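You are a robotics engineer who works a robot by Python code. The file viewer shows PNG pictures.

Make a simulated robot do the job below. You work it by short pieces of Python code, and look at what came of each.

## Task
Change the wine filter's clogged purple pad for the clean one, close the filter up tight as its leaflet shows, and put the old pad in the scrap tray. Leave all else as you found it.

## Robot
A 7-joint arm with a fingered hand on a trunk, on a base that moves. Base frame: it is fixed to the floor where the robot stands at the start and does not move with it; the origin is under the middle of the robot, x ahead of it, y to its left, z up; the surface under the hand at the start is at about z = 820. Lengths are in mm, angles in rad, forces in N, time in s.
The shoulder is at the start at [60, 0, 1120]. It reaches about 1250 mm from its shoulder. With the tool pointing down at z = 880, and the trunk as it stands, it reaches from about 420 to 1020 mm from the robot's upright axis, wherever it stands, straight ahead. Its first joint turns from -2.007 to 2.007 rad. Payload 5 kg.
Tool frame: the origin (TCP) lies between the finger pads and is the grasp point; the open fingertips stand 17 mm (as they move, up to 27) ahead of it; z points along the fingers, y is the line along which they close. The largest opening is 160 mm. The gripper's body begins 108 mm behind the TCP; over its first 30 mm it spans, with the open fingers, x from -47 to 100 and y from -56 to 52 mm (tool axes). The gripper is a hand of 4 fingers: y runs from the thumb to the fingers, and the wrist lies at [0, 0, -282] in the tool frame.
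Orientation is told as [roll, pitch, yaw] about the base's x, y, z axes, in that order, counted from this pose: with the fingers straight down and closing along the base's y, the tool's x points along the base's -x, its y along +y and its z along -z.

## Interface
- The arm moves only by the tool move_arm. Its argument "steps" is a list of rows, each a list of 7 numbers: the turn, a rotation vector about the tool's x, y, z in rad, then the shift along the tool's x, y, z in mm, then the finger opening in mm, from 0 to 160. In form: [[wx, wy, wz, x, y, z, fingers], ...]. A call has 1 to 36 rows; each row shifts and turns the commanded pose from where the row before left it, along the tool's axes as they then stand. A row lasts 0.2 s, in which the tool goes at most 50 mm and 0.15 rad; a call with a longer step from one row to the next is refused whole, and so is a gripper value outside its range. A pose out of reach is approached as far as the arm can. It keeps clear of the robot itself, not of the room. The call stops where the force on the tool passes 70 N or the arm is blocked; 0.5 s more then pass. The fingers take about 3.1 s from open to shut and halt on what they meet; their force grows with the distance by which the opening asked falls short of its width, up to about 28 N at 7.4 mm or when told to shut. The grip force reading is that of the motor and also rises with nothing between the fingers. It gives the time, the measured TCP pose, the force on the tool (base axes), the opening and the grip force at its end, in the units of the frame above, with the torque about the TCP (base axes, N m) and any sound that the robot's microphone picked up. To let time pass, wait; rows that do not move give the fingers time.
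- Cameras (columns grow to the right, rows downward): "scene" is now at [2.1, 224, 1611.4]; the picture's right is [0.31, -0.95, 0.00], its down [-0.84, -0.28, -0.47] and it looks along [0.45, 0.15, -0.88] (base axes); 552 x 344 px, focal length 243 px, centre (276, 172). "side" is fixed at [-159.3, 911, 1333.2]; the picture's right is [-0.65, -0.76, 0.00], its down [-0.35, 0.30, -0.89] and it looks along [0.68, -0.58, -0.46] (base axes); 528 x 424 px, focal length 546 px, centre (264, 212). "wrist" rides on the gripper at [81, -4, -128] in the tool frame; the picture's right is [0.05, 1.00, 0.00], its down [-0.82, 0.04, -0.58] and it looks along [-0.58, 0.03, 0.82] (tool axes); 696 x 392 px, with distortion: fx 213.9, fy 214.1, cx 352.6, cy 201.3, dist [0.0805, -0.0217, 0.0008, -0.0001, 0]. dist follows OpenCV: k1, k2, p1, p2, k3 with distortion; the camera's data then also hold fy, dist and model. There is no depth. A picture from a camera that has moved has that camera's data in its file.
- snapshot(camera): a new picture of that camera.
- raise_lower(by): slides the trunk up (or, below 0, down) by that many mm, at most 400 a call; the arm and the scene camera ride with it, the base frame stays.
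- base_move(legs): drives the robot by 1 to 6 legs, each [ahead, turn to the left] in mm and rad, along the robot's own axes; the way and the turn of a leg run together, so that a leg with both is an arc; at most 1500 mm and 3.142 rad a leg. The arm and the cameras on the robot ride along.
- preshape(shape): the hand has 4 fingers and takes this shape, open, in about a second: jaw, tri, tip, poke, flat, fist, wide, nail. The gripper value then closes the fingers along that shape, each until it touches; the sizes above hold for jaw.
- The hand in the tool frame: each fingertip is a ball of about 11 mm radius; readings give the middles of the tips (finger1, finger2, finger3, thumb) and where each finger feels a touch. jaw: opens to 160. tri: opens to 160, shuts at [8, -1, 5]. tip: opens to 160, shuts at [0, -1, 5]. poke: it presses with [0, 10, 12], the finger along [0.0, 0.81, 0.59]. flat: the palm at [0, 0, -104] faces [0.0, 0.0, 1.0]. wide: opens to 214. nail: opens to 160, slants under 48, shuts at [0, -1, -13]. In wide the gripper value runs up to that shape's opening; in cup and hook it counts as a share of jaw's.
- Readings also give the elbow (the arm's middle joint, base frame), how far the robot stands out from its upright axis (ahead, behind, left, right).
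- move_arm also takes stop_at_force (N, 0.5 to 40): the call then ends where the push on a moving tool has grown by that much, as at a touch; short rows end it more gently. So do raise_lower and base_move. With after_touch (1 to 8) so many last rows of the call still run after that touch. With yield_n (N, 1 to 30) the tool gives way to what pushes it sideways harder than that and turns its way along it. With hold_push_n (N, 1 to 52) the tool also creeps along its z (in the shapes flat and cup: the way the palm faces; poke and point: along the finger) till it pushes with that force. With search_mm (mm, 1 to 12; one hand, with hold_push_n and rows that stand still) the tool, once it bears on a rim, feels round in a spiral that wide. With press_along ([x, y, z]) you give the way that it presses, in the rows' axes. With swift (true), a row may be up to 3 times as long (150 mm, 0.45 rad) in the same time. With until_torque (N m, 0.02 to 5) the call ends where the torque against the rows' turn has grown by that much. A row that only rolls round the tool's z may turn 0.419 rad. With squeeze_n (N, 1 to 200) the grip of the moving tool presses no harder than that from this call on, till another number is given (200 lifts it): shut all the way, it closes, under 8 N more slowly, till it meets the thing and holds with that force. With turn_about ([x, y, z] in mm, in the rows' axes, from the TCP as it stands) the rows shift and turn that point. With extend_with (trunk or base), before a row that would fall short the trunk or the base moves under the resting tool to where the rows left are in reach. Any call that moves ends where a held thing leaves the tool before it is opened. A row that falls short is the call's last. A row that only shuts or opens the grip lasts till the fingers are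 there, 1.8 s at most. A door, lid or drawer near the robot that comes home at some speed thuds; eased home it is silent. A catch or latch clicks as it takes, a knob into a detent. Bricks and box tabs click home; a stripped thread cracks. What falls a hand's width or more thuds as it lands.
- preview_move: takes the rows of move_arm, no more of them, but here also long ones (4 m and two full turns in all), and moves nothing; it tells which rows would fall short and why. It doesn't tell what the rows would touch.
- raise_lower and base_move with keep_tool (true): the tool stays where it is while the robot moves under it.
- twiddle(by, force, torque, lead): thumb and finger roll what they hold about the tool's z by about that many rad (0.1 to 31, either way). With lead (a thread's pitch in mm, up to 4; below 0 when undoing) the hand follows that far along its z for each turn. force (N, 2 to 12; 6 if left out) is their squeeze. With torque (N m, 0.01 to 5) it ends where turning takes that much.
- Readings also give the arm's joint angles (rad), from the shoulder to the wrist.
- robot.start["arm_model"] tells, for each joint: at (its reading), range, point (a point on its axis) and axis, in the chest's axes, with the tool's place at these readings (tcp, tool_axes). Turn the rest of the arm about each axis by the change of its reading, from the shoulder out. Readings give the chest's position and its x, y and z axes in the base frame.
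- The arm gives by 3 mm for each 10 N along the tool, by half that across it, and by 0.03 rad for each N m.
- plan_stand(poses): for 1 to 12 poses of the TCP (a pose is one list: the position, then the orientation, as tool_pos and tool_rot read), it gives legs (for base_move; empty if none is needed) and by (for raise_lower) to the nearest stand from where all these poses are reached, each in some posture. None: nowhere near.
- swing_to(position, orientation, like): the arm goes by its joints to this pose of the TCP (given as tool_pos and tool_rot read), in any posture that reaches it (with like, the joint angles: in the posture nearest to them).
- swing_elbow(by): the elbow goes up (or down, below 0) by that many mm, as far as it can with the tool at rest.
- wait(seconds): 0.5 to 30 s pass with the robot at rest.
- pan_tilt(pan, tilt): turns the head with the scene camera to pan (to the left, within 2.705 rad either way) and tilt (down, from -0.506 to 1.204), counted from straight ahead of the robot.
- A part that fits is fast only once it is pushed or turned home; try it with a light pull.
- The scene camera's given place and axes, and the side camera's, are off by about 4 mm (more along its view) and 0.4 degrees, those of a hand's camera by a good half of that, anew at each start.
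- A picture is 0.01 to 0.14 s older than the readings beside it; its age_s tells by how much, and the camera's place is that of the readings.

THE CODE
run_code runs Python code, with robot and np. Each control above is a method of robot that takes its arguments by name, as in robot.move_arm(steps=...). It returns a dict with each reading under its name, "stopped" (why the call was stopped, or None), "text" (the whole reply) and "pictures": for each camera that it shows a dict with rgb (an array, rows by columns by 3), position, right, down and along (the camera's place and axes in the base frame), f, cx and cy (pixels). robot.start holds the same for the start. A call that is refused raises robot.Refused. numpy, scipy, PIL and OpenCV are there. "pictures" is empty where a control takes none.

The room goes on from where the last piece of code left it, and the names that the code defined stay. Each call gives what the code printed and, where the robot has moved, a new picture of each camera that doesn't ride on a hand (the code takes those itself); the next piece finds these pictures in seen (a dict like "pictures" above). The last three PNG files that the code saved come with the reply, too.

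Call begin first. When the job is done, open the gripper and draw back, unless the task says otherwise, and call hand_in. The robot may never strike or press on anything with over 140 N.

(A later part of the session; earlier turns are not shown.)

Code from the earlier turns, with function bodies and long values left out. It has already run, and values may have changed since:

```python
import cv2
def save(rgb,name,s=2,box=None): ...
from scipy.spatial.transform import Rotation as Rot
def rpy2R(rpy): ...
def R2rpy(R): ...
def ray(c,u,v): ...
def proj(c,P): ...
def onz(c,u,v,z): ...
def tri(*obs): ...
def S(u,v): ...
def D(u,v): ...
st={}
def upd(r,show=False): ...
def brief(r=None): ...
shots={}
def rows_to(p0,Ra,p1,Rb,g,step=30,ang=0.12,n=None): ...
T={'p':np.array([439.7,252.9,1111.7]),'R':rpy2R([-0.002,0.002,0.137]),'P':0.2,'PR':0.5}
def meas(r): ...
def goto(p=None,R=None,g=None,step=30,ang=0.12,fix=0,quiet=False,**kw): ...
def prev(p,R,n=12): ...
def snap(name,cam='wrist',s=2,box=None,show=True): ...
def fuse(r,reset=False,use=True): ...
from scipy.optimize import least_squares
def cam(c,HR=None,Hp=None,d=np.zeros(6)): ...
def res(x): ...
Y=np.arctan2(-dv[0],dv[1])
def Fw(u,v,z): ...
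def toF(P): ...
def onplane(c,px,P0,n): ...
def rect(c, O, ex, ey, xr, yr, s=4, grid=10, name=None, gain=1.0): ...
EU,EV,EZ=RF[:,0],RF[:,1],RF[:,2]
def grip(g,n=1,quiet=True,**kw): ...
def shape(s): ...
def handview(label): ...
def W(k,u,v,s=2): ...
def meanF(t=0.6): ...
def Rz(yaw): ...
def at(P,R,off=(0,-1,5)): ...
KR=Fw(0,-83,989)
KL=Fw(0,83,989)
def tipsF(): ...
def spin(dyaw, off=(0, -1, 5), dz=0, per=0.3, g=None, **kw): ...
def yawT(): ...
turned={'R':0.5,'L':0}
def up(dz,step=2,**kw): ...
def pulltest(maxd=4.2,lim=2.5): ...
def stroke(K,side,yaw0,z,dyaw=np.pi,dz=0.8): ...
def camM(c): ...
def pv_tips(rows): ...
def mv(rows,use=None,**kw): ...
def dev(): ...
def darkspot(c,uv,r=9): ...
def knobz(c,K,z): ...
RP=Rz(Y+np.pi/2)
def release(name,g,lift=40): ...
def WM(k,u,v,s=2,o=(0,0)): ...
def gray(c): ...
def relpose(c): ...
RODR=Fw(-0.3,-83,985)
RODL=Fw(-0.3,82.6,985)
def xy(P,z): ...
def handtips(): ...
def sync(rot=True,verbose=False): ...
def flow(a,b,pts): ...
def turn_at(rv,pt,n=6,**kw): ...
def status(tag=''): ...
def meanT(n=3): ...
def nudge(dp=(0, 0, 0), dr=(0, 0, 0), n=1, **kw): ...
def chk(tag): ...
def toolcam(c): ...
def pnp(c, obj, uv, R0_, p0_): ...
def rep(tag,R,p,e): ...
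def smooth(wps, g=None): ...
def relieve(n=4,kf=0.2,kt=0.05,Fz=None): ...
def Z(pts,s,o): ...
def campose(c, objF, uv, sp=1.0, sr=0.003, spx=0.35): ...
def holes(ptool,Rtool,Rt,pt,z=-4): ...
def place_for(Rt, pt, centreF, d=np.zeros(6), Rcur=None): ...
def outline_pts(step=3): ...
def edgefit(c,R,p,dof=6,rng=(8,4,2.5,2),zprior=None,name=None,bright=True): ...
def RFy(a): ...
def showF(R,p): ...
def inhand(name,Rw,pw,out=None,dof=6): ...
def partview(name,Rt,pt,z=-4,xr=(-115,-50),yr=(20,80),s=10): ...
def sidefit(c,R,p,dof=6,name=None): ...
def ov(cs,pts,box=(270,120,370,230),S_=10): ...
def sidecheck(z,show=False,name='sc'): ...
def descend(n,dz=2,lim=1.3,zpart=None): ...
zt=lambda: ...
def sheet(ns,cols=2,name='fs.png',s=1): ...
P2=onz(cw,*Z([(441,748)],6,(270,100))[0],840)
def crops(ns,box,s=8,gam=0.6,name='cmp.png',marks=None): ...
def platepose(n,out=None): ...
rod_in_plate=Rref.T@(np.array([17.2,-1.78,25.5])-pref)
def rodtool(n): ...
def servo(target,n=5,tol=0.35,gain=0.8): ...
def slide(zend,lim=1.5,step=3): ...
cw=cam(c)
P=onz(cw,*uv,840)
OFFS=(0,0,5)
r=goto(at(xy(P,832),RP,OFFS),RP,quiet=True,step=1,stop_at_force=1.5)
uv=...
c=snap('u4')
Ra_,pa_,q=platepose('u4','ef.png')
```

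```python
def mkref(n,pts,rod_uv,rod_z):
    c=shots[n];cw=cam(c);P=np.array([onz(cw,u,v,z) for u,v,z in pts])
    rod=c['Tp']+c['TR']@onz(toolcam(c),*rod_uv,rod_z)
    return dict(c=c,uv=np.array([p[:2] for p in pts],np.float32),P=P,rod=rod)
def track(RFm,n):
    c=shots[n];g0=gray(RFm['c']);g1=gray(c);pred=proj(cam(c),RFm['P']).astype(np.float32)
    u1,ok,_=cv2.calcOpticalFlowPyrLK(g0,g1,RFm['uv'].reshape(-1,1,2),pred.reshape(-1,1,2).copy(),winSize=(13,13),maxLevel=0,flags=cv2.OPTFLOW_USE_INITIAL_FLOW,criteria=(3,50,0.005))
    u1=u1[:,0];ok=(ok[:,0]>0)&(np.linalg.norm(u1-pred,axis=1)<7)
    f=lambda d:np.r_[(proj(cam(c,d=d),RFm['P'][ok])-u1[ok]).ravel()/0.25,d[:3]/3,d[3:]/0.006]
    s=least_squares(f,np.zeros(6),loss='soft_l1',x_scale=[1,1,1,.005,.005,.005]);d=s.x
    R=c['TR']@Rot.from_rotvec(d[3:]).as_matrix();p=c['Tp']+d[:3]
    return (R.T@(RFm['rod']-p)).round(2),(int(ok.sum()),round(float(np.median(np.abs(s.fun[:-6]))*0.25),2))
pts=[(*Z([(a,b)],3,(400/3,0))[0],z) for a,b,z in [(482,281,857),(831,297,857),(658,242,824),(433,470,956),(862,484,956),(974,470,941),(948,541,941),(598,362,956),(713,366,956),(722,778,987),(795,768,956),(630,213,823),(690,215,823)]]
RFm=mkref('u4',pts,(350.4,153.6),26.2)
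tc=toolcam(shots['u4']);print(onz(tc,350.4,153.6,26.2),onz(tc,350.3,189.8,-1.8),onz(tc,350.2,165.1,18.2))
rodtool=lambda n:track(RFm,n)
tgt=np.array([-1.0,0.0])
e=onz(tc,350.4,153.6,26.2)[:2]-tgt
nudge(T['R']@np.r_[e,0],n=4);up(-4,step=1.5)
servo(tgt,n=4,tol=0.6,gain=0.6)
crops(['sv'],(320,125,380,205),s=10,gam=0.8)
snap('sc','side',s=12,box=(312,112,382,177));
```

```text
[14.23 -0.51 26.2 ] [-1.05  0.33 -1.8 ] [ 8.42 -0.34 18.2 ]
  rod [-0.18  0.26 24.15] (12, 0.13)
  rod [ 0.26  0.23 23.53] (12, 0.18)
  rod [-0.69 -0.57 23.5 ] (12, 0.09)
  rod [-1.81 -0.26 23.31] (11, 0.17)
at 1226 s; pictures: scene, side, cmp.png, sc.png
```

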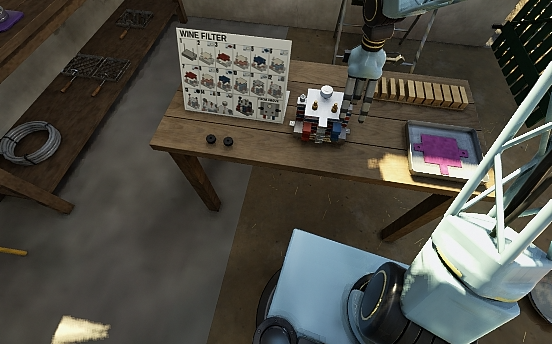

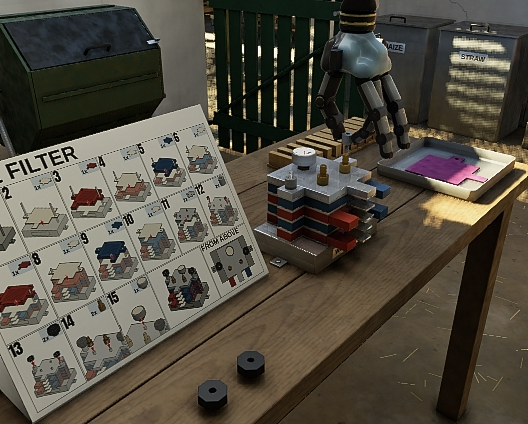

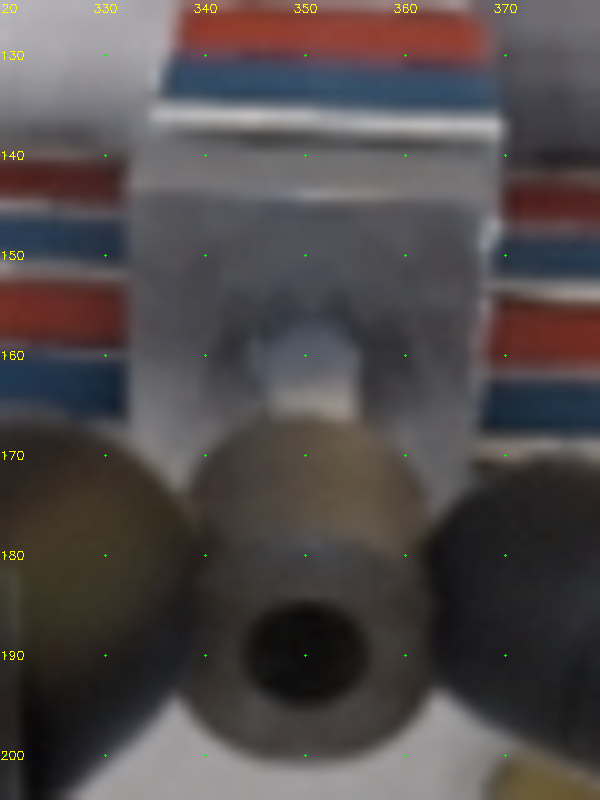

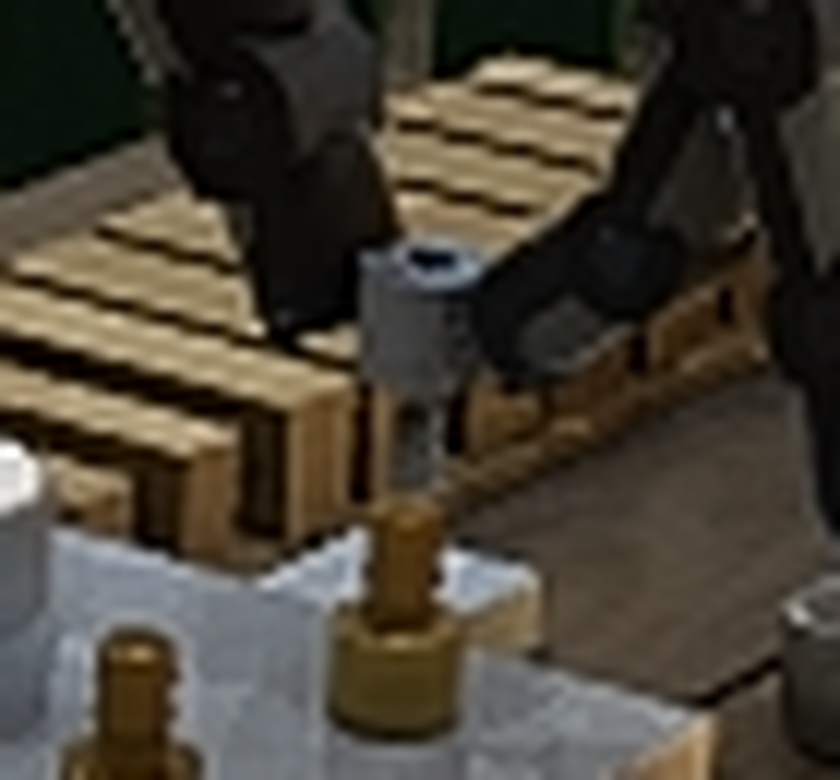

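```python
F0=meanF()
for i in range(8):
    r=up(-1.5,step=1.5,stop_at_force=2);F=meanF(0.5);c=snap('sv',show=False);r_,q=rodtool('sv')
    print(round(T['p'][2],1),(F-F0).round(2),r_,q,darkspot(c,(350.3,189.8),r=8).round(2),bool(r['stopped']))
    if r['stopped'] or (F-F0)[2]>1.2: break
    e=r_[:2]-tgt
    if np.linalg.norm(e)>0.8: nudge(T['R']@np.r_[e*0.4,0])
crops(['sv'],(320,125,380,205),s=10,gam=0.8)
snap('sc','side',s=12,box=(312,112,382,177));
```

```text
1006.5 [-0.43 -0.46 -0.01] [-0.49 -0.45 21.57] (12, 0.21) [349.97 189.81] False
1005.0 [-0.02  0.45 -0.03] [-0.34  0.36 20.52] (12, 0.2) [349.9  189.79] False
1003.5 [-0.01  0.29  0.26] [-0.67 -1.   19.09] (11, 0.17) [349.91 189.81] False
1002.0 [-0.55 -0.08  0.24] [-1.23 -0.78 16.97] (10, 0.17) [349.95 189.82] False
1000.5 [-0.98 -0.03 -0.15] [-0.59  0.29 16.42] (10, 0.17) [349.99 189.84] False
999.0 [-0.54 -0.04 -0.08] [ 0.11  0.51 12.92] (9, 0.18) [350.02 189.83] False
997.5 [-1.09  0.17  0.1 ] [-0.42  0.75 11.74] (10, 0.13) [350.02 189.85] False
996.0 [-0.67  0.05 -0.02] [-1.21 -0.2  11.15] (10, 0.15) [349.94 189.81] False
at 1236 s; pictures: scene, side, cmp.png, sc.png
```

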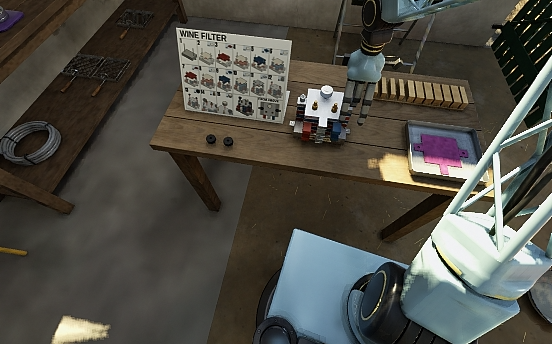

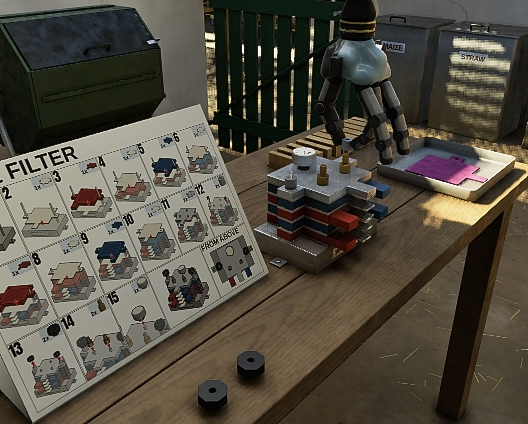

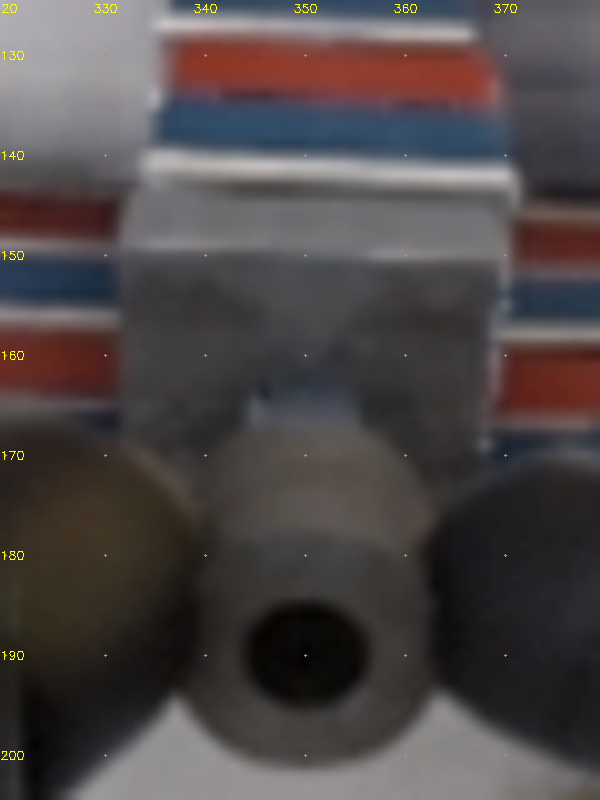

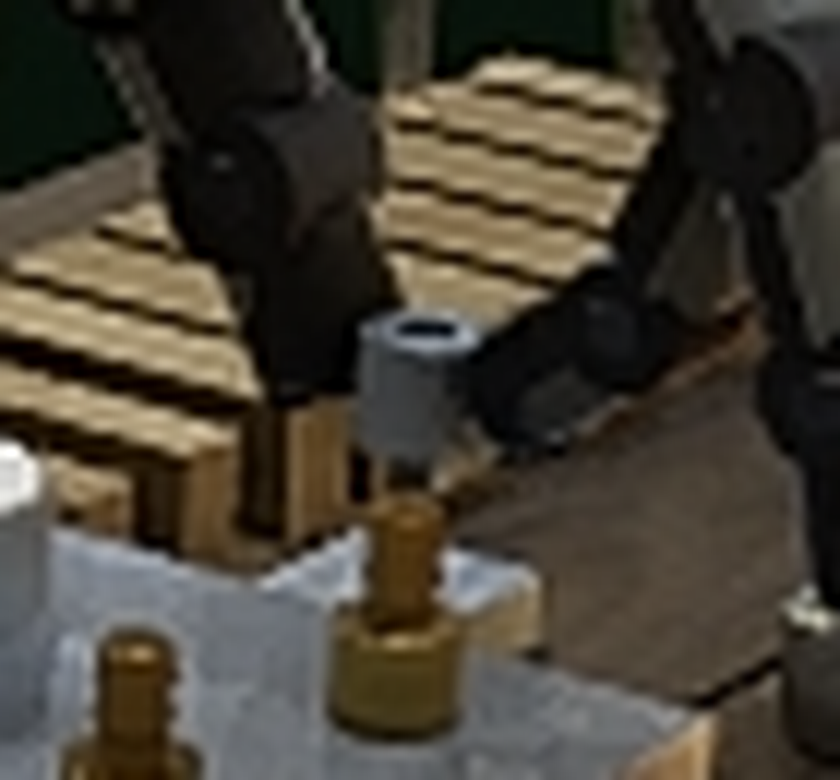

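```python
nudge(-EU*0.4)
slide(977);slide(972,step=1,lim=1.2)
snap('u8',show=False);crops(['u8','sR_on'],(320,145,380,215),s=10,gam=0.8)
snap('sc','side',s=12,box=(312,122,382,187));
```

```text
993.0 [-0.4   0.02  0.14] False
990.0 [-0.05  0.43  0.25] False
987.0 [-0.27  0.1  -0.54] False
984.0 [-0.65  0.16 -0.14] False
981.0 [-0.48  0.4   0.15] False
978.0 [-0.48  0.66  0.54] False
977.0 [-1.38  1.87  0.81] False
976.0 [-0.36  0.33 -0.18] False
975.0 [-0.23 -0.16  0.63] False
974.0 [-0.32 -0.04  0.13] False
973.0 [-0.28 -0.73  2.33] False
at 1250 s; pictures: scene, side, cmp.png, sc.png
```

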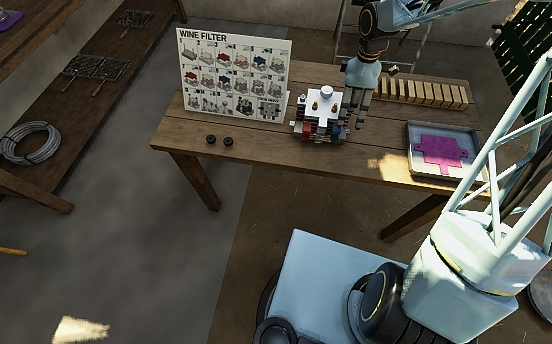

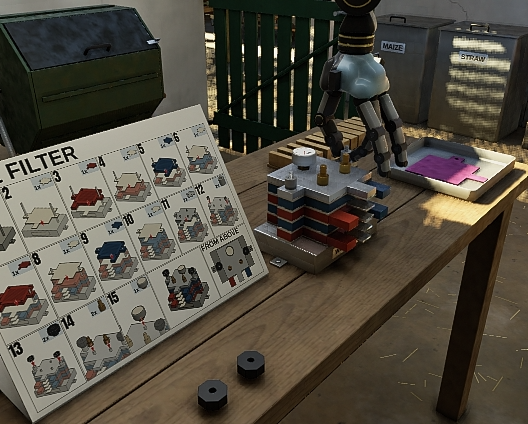

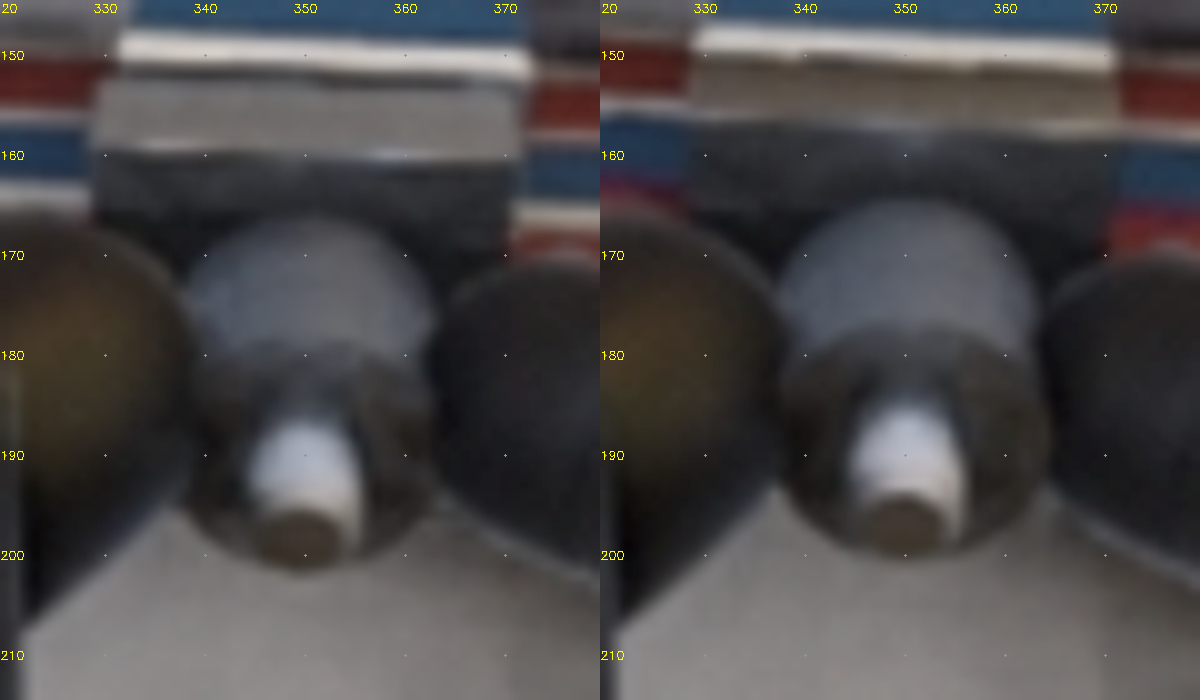

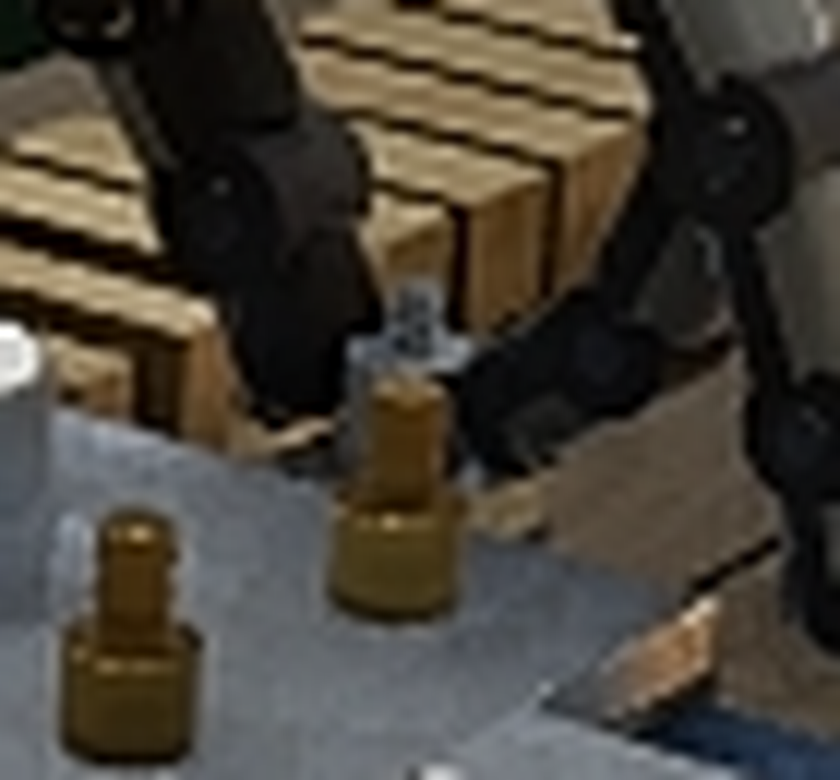

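```python
up(0.7);grip(36,3);print(meanF());sync(verbose=True)
up(55,step=6)
PK=Fw(-140.3,340,840)
goto(at(xy(PK,1025),RP),RP,quiet=True,step=25,g=50)
goto(at(xy(PK,870),RP),RP,quiet=True,step=20);sync(verbose=True)
goto(at(xy(PK,870),RP),RP,quiet=True)
c=snap('v0',show=False);print(toF(st['p'])-toF(T['p']))
crops(['v0'],(300,125,400,265),s=8,gam=0.5)
for n in ['k%d'%i for i in range(1,12)]:
    c_=shots[n];print(n,toF(c_['Tp']).round(1) if 'Tp' in c_ else None,(R2rpy(c_['TR'])-[0,0,Y]).round(3) if 'TR' in c_ else None)
print(toF(KR if len(KR)==3 else np.r_[KR,0]),toF(KL if len(KL)==3 else np.r_[KL,0]),turned)
crops(['k7','k9','k10','pk_kL'],(315,150,385,220),s=7,gam=0.5,name='c2.png')
```

```text
[ 0.03 -0.02 -0.07]
sync dp [ 0.23  0.28 -0.5 ] dr [-1.08 -0.42  0.31] res 0.24
sync dp [ 0.1   0.99 -0.04] dr [0.17 0.28 0.78] res 0.5
[-1.26  0.15 -0.5 ]
k1 [  -0.4   83.9 1024. ] [0.   0.   0.39]
k2 [  0.5 -82.1 994.1] [ 0.    0.   -0.39]
k3 [  -0.9  -83.4 1018.9] [-0.    0.    1.96]
k4 [ -0.3 -83.5 993.9] [ 0.   -0.    2.46]
k5 [  1.  -81.8 993.9] [-0.    0.   -1.18]
k6 [  -1.3   81.9 1005.5] [0.   0.   1.96]
k7 [  0.8 -83.1 994.6] [-0.   -0.   -1.18]
k8 [  0.4 -83.9 997. ] [ 0.    0.   -2.75]
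k9 [ -0.2 -82.2 999.8] [ 0.02 -0.   -2.75]
k10 [   0.9  -82.6 1025. ] [ 0.    0.   -1.18]
k11 [-141.  410.  945.] [0.   0.   1.57]
[ -0. -83. 989.] [  0.  83. 989.] {'R': 28.272741228718345, 'L': 26.70353755551325}
at 1261 s; pictures: scene, side, cmp.png, c2.png
```

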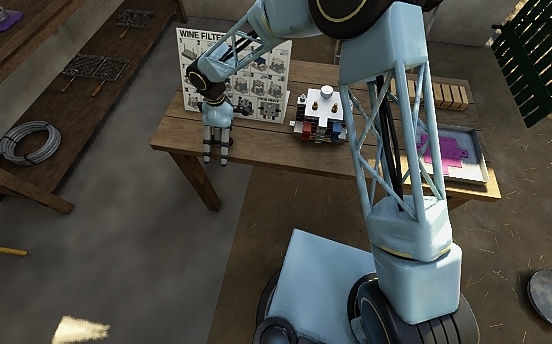

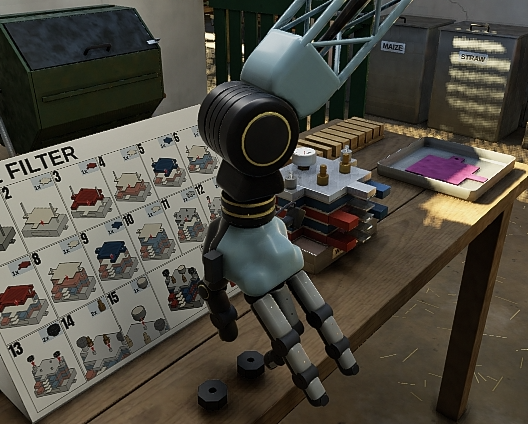

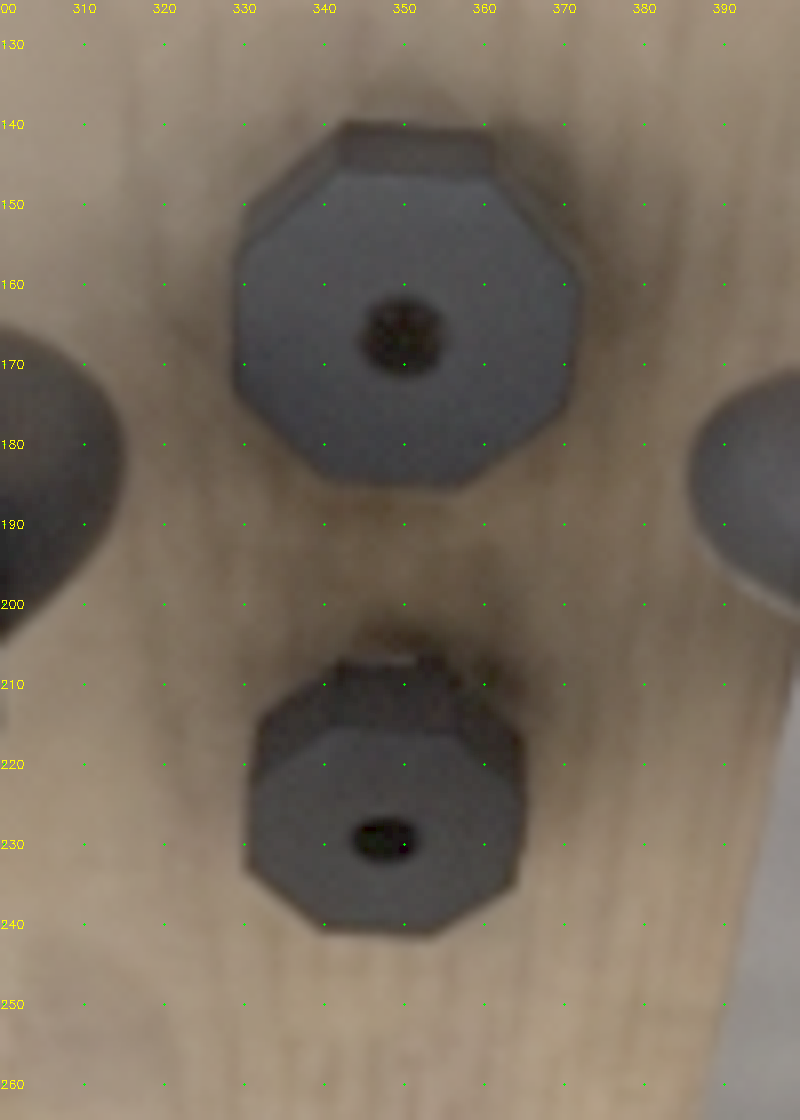

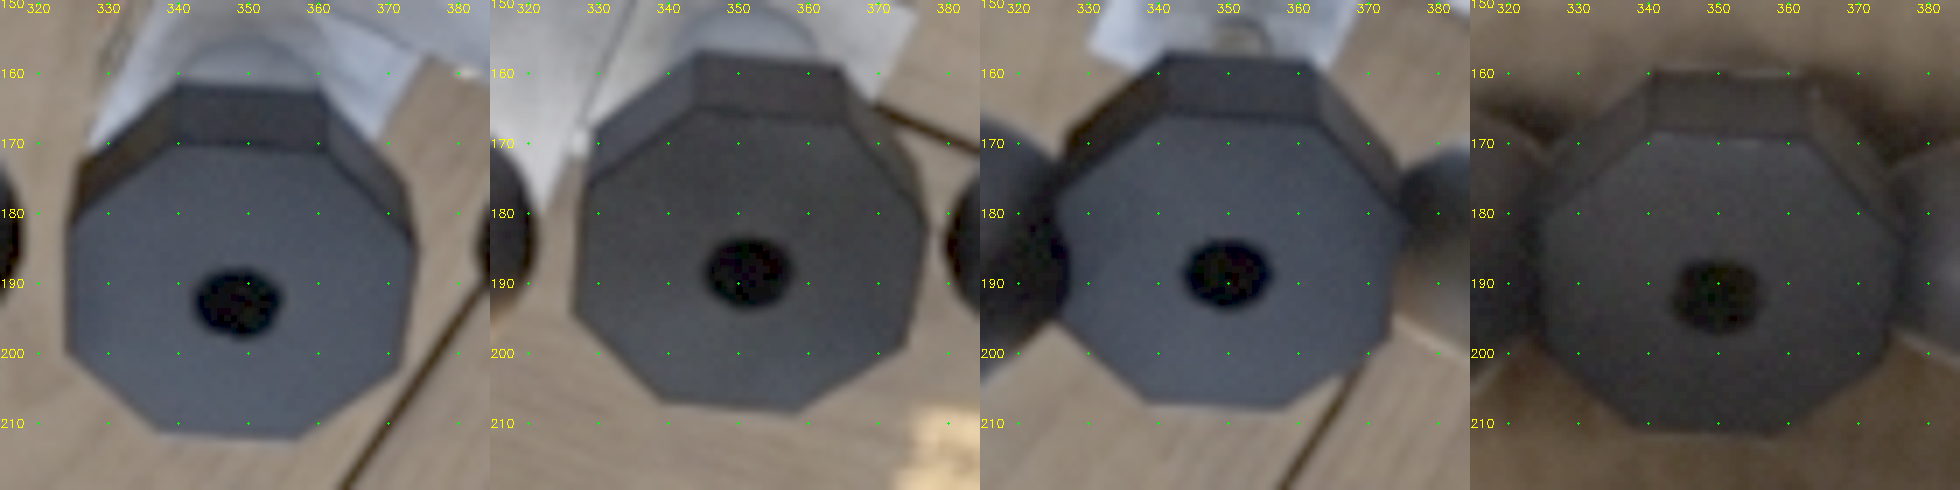

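```python
cw=cam(shots['v0'])
a8=np.pi/8+np.arange(8)*np.pi/4;OCT=np.stack([np.cos(a8),np.sin(a8),0*a8],1)*17/np.cos(np.pi/8)
uvs=[(360,146.8),(372,159.5),(370.2,175.3),(357,185.5),(339.5,184.8),(328.5,173),(329,156.5),(342,146)]
Rk,pk,e=pnp(toolcam(shots['v0']),OCT,uvs,np.eye(3),np.array([0,0,33.]));print(pk,Rot.from_matrix(Rk).as_rotvec(),e)
uv=darkspot(shots['v0'],(350,166.5),r=8)
for z in (840,842,844): print(z,toF(onz(cw,*uv,z)),toF(onz(cw,347.6,229.4,z)))
P=onz(cw,*uv,842);PK2=onz(cw,347.6,229.4,842)
goto(at(xy(P,842),RP,OFFS),RP,quiet=True,step=4,stop_at_force=3)
r=goto(at(xy(P,834.5),RP,OFFS),RP,quiet=True,step=1.5,stop_at_force=1.5);print(bool(r['stopped']),toF(T['p']),toF(st['p']),meanF())
c=snap('v1',show=False);uv=darkspot(c,(350,191),r=9);print(uv,[onz(toolcam(c),*uv,z) for z in (-1,-3)])
crops(['v1'],(305,150,395,220),s=10,gam=0.5)
```

```text
[ 2.96 -0.5  26.79] [ 0.01 -0.01  0.02] 0.36812480786924123
840 [-140.92  341.35  840.  ] [-141.73  412.71  840.  ]
842 [-140.9   340.38  842.  ] [-141.7   410.87  842.  ]
844 [-140.88  339.4   844.  ] [-141.67  409.03  844.  ]
True [-141.31  339.99  839.  ] [-141.3   339.76  837.7 ] [-0.2  -0.12  0.6 ]
[351.3  192.05] [array([-3.41,  1.14, -1.  ]), array([-2.13,  1.09, -3.  ])]
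at 1266 s; pictures: scene, side, cmp.png
```

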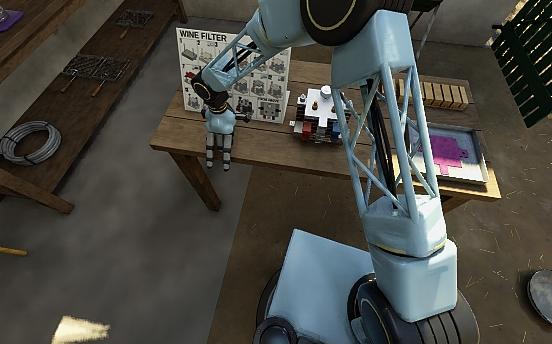

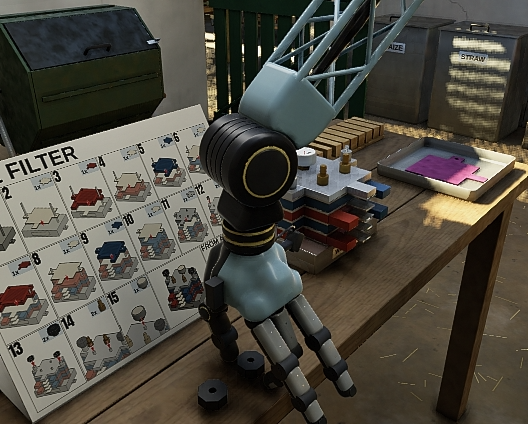

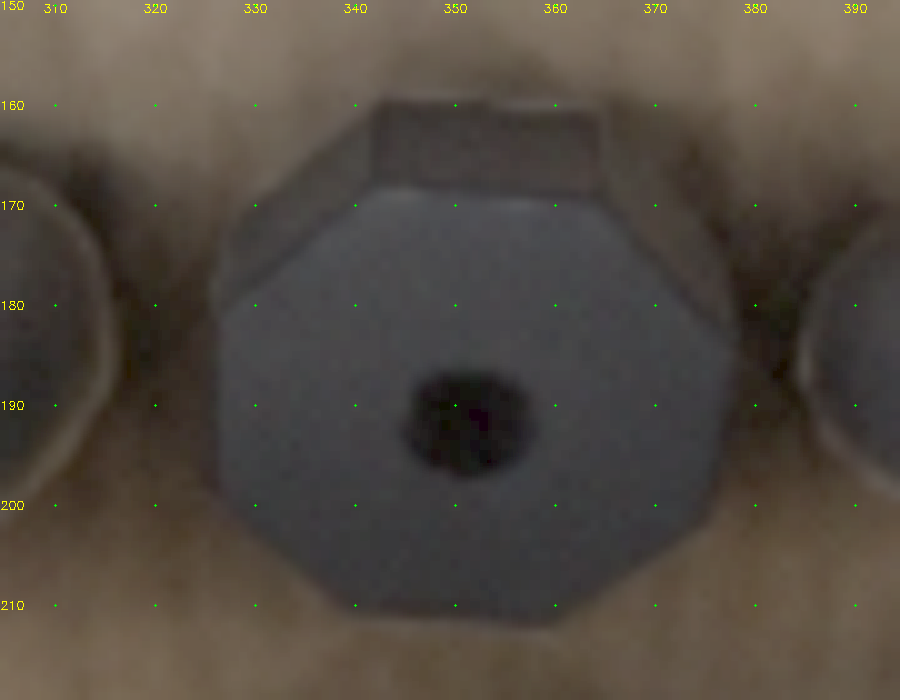

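```python
up(3.5,step=2)
for i in range(3):
    c=snap('v1',show=False);uv=darkspot(c,(350.5,189.5),r=9);zk=st['p'][2]*0.5+T['p'][2]*0.5-844.5;e=onz(toolcam(c),*uv,zk);print(uv,e)
    if np.linalg.norm(e[:2]-[0,0.2])<0.7: break
    nudge(T['R']@np.r_[(e[:2]-[0,0.2])*0.7,0]);robot.wait(seconds=0.5)
grip(20,3,squeeze_n=15);status('pinch')
snap('v2',show=False)
up(20,step=4);snap('v3',show=False);status('up')
crops(['v1','v2','v3','k10'],(315,150,385,220),s=7,gam=0.5)
print(darkspot(shots['v3'],(350,189)),darkspot(shots['k10'],(350,189)))
```

```text
[352.09 190.05] [-0.91  1.59 -2.25]
[350.55 190.07] [-0.93  0.5  -2.35]
[350.45 188.  ] [ 0.69  0.36 -2.2 ]
pinch F [ 0.21 -0.19 -0.02] T [0.02, 0.02, 0.03] w 32.8 gf 14.8 z 841.7 
   tips [[29.9, 95.6, 3.7], [0.5, 24.7, 4.8], [-29.5, 94.9, 4.3], [-0.3, -28.0, 2.6]] 
   touch [None, [0.2, 17.2, 4.1], None, [-0.2, -17.7, 3.1]]
up F [-0.42  0.35 -0.4 ] T [0.01, 0.03, 0.0] w 32.8 gf 15.3 z 861.9 
   tips [[29.9, 95.6, 3.7], [0.5, 24.7, 4.8], [-29.5, 94.9, 4.3], [-0.3, -28.0, 2.6]] 
   touch [None, [-0.1, 17.0, 5.6], None, [-0.4, -17.5, 2.3]]
[350.55 190.01] [349.89 188.7 ]
at 1274 s; pictures: scene, side, cmp.png
```

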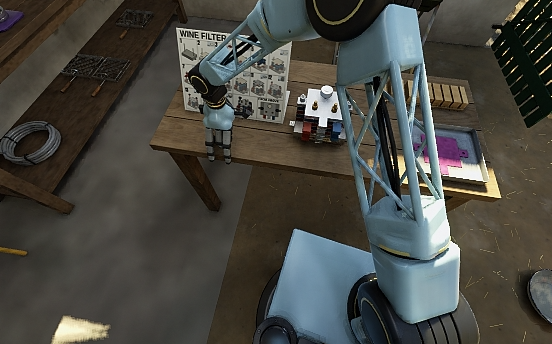

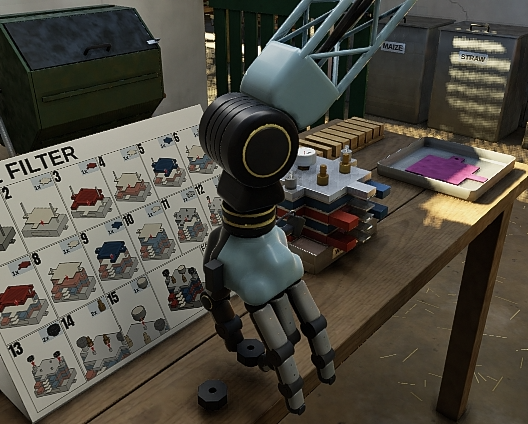

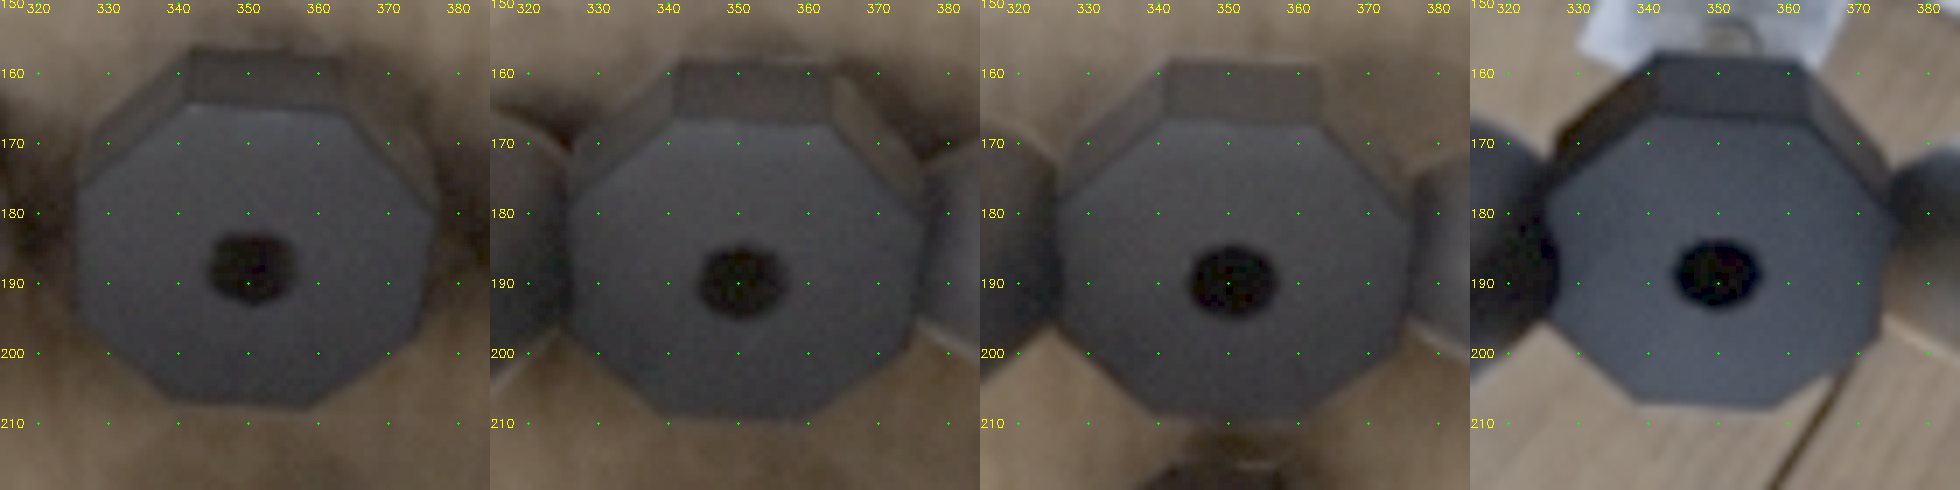

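```python
R58=Rz(Y+5*np.pi/8)
goto(xy(T['p'],1035),quiet=True,step=20)
off=R58@np.array([-24.,0,0])
goto(at(xy(RODL+off,1030),R58,OFFS),R58,quiet=True,step=20);sync(verbose=True)
goto(at(xy(RODL+off,1010),R58,OFFS),R58,quiet=True,step=4)
c=snap('v4')
Ra_,pa_,q=platepose('v4');print(q,showF(c['TR']@Ra_,c['Tp']+c['TR']@pa_))
print('rod by plate',pa_+Ra_@rod_in_plate)
crops(['v4'],(320,115,380,215),s=10,gam=0.7,marks={'v4':proj(cam(c),RODL)})
print('read',toF(st['p']),'aim',toF(T['p']))
```

```text
sync dp [ 0.04 -0.27 -0.36] dr [ 0.08 -0.37 -1.17] res 0.47
(111, 124, 0.22) (array([ -0.22,   0.18, 955.5 ]), array([ 6.6, -7.4,  7.2]))
rod by plate [24.81  0.02 30.26]
read [  -9.6   103.76 1016.1 ] aim [  -9.48  104.77 1015.  ]
at 1281 s; pictures: scene, side, v4.png, cmp.png
```

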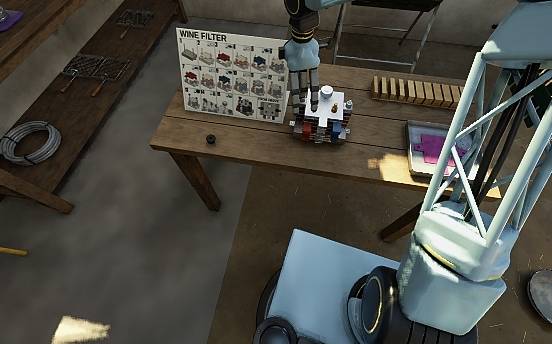

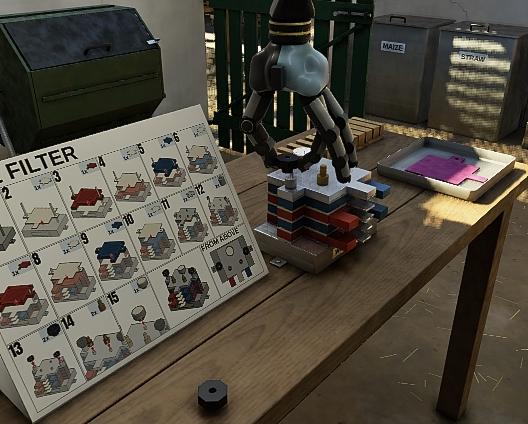

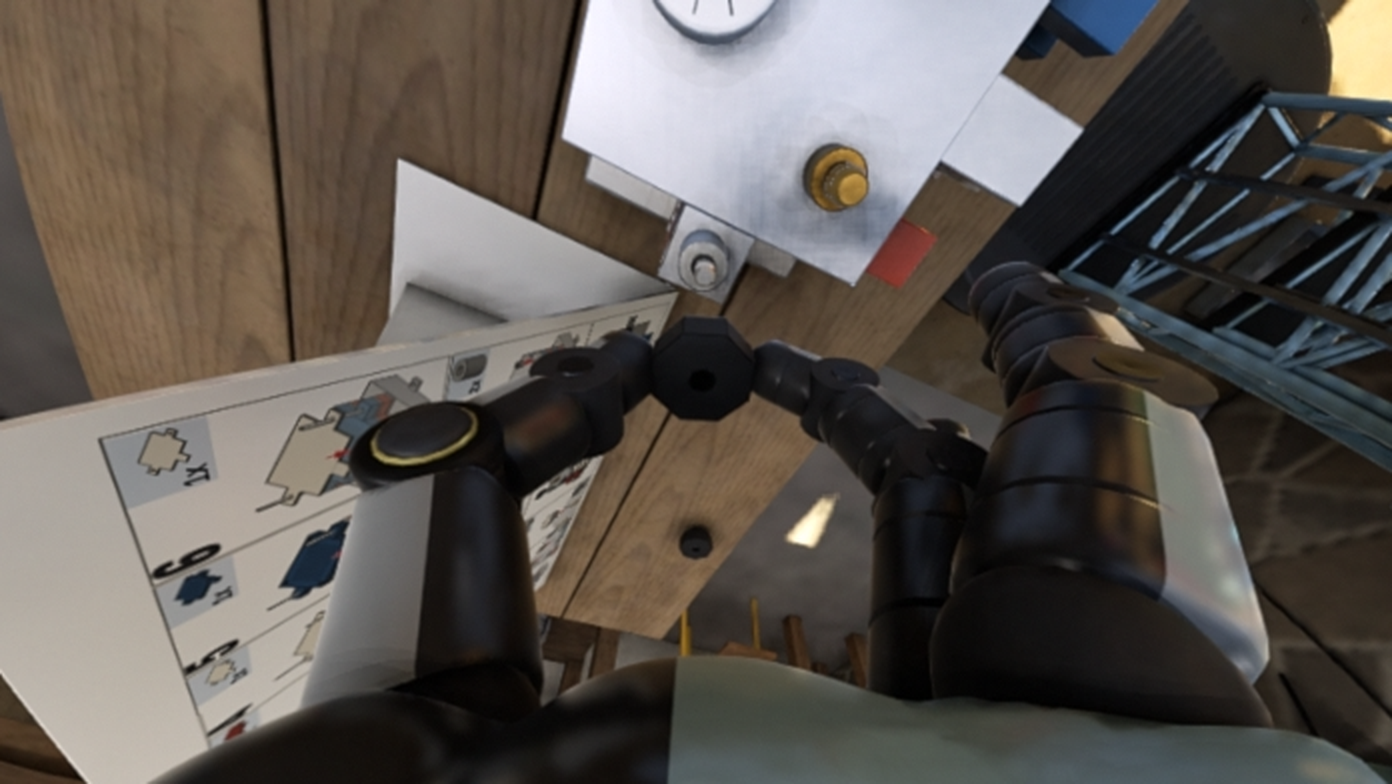

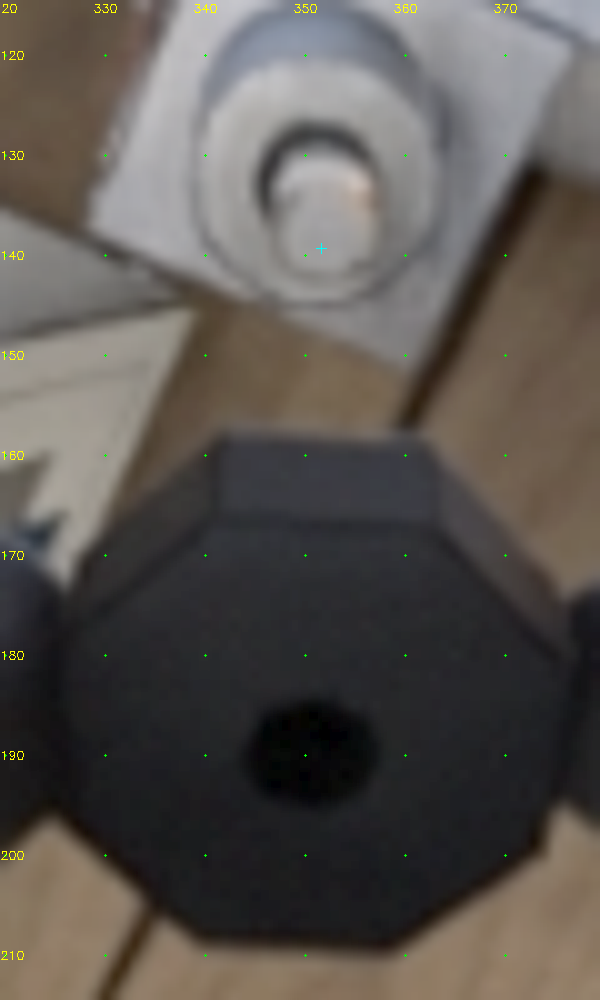

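```python
tc=toolcam(shots['v4']);rt=onz(tc,351.8,137.3,30.4);print(rt)
ref=shots['v4'];Rref,pref=Ra_.copy(),pa_.copy()
rod_in_plate2=Rref.T@(0.5*(rt+pa_+Ra_@rod_in_plate)-pref)
def rodtoolE(n):
    c=shots[n];Rt_=c['TR'].T@ref['TR']@Rref;pt_=c['TR'].T@(ref['Tp']+ref['TR']@pref-c['Tp'])
    Rt_,pt_,q=edgefit(toolcam(c),Rt_,pt_,dof=6,rng=(4,2.5,2))
    return (pt_+Rt_@rod_in_plate2).round(2),q
rodtool=rodtoolE
tgt=np.array([-0.7,0.3])
nudge(T['R']@np.r_[rt[:2]-tgt,0],n=5);up(-4,step=1.5)
servo(tgt,n=4,tol=0.6,gain=0.6)
F0=meanF()
for i in range(10):
    r=up(-1.2,step=1.2,stop_at_force=2);F=meanF(0.5);c=snap('sv',show=False);r_,q=rodtool('sv')
    print(round(T['p'][2],1),(F-F0).round(2),r_,q,darkspot(c,(350.5,190),r=8).round(2),bool(r['stopped']))
    if r['stopped'] or (F-F0)[2]>1.2: break
    e=r_[:2]-tgt
    if np.linalg.norm(e)>0.8: nudge(T['R']@np.r_[e*0.4,0])
crops(['sv'],(315,135,385,215),s=10,gam=0.6)
snap('sc','side',s=12,box=(262,140,332,205));
```

```text
[25.43  0.01 30.4 ]
  rod [-0.79 -0.41 26.17] (110, 121, 0.14)
  rod [-0.65 -0.02 26.65] (110, 120, 0.15)
1009.8 [-0.13 -0.29  0.13] [-0.43  0.63 24.63] (111, 121, 0.16) [350.35 190.02] False
1008.6 [ 0.25  0.05 -0.24] [-1.41  1.05 23.91] (108, 118, 0.16) [350.41 189.98] False
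1007.4 [ 0.38 -0.43 -0.27] [-1.2   1.51 22.23] (111, 118, 0.18) [350.4  190.04] False
1006.2 [ 0.19 -0.07  0.22] [-0.91  0.88 21.77] (110, 118, 0.17) [350.4  190.06] False
1005.0 [ 0.4  -0.27 -0.07] [-0.62  0.8  19.55] (112, 117, 0.2) [350.4  190.02] False
1003.8 [-0.3  -0.28  0.09] [-0.45  0.93 18.24] (108, 116, 0.2) [350.56 189.86] False
1002.6 [-0.1  -0.34 -0.02] [-0.34  1.24 17.78] (106, 117, 0.19) [351.86 190.  ] False
1001.4 [-0.32  0.06 -0.06] [-0.59  0.79 16.28] (103, 115, 0.16) [351.87 189.91] False
1001.0 [-0.59  1.12  0.4 ] [-0.77  0.51 15.64] (103, 115, 0.16) [351.46 189.59] True
at 1296 s; pictures: scene, side, cmp.png, sc.png
```

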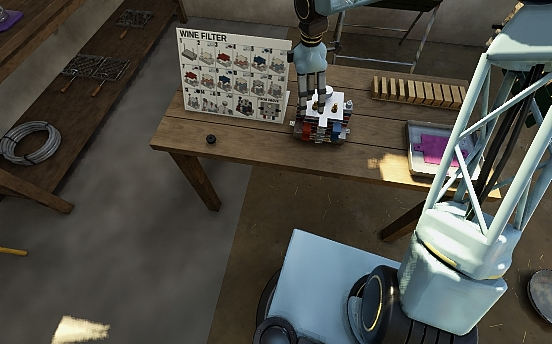

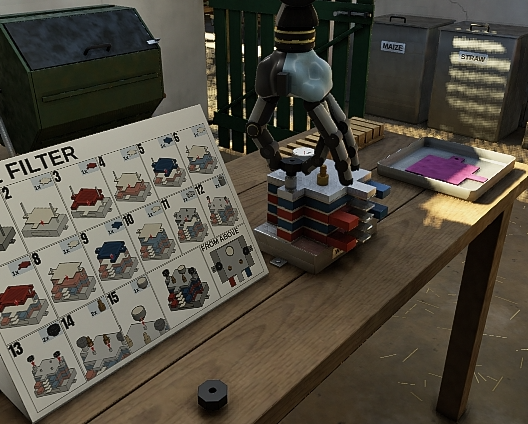

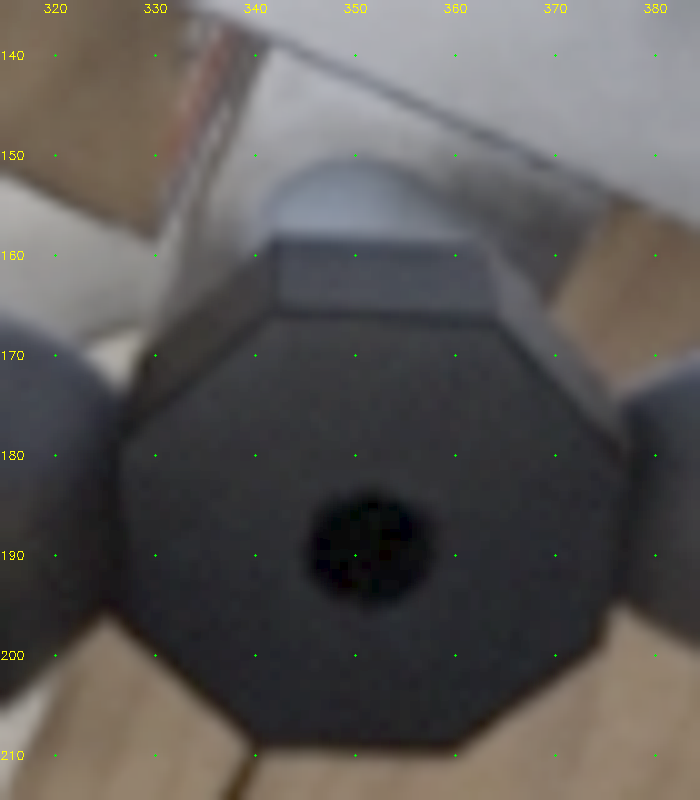

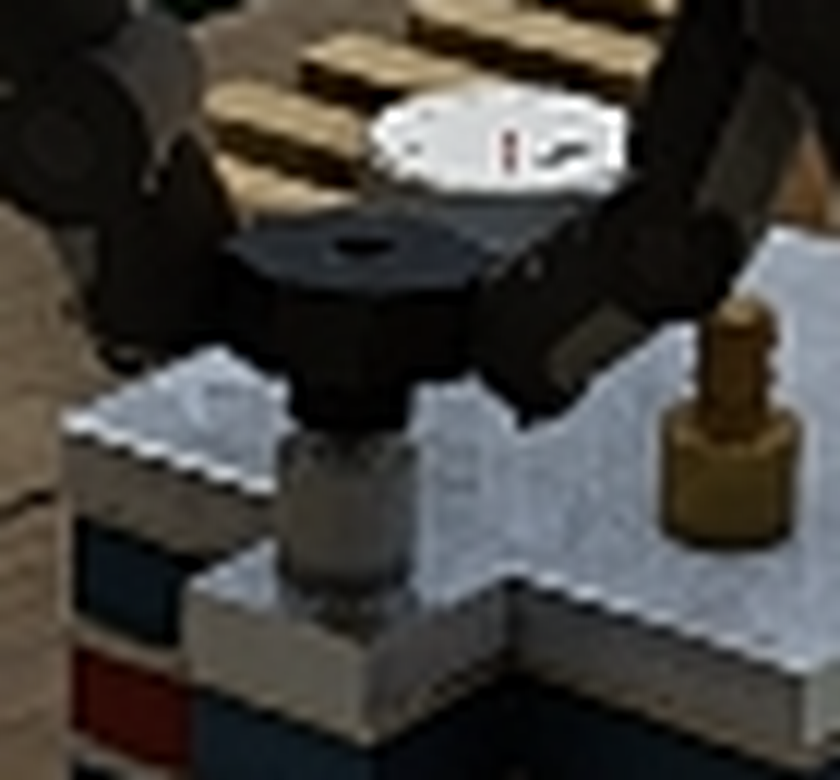

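```python
for i in range(4):
    F=meanF(0.5)-F0;print(round(T['p'][2],2),F.round(2))
    if F[2]>1.8: break
    up(-0.5)
KO=(-0.7,0.5,5)
zs=T['p'][2]
for k in range(3):
    r=spin(-np.pi/6,off=KO,dz=-0.12,per=0.15);F,Tq=meanT(1);print(k,round(T['p'][2],2),(F-F0).round(2),Tq,r['stopped'],darkspot(snap('sv',show=False),(351,190),r=8).round(2));brief(r)
crops(['sv'],(315,135,385,215),s=10,gam=0.6)
```

```text
1001.0 [ 0.08  1.47 -0.1 ]
1000.5 [-0.54  2.18  0.28]
1000.0 [1.   1.39 0.15]
999.5 [1.39 1.71 0.28]
0 998.88 [-0.87  4.4   1.68] [0.02 0.07 0.05] None [350.44 190.4 ]
t 1300.6 pos [443.2, 338.0, 998.0] rot [0.003, -0.001, 1.589] F [-2.4, 4.2, 1.4] T [-0.01, 0.05, 0.03] w 31.7 gf 15.0 stop None
    touch: [-, [0.6, 17.4, 6.0], -, [0.8, -17.6, 2.6]] | joints allow a turn about the tool's z of: [6.283, -1.222]
1 998.76 [1.08 5.11 0.66] [0.09 0.06 0.01] None [350.73 190.33]
t 1302.3 pos [443.1, 338.1, 997.9] rot [0.006, -0.002, 1.066] F [0.1, 5.3, 0.1] T [0.03, 0.03, 0.02] w 31.8 gf 14.8 stop None
    touch: [-, [0.4, 16.8, 6.9], -, [0.1, -17.0, 3.3]] | joints allow a turn about the tool's z of: [5.934, -1.745]
2 998.64 [3.34 4.68 0.03] [0.05 0.03 0.03] None [351.44 190.42]
t 1303.9 pos [443.0, 337.8, 997.9] rot [0.003, 0.0, 0.543] F [4.6, 6.9, -0.3] T [0.1, 0.0, 0.04] w 31.7 gf 15.1 stop None
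    touch: [-, [-0.4, 17.3, 6.2], -, [-0.6, -16.9, 3.5]] | joints allow a turn about the tool's z of: [5.411, -2.269]
at 1304 s; pictures: scene, side, cmp.png
```

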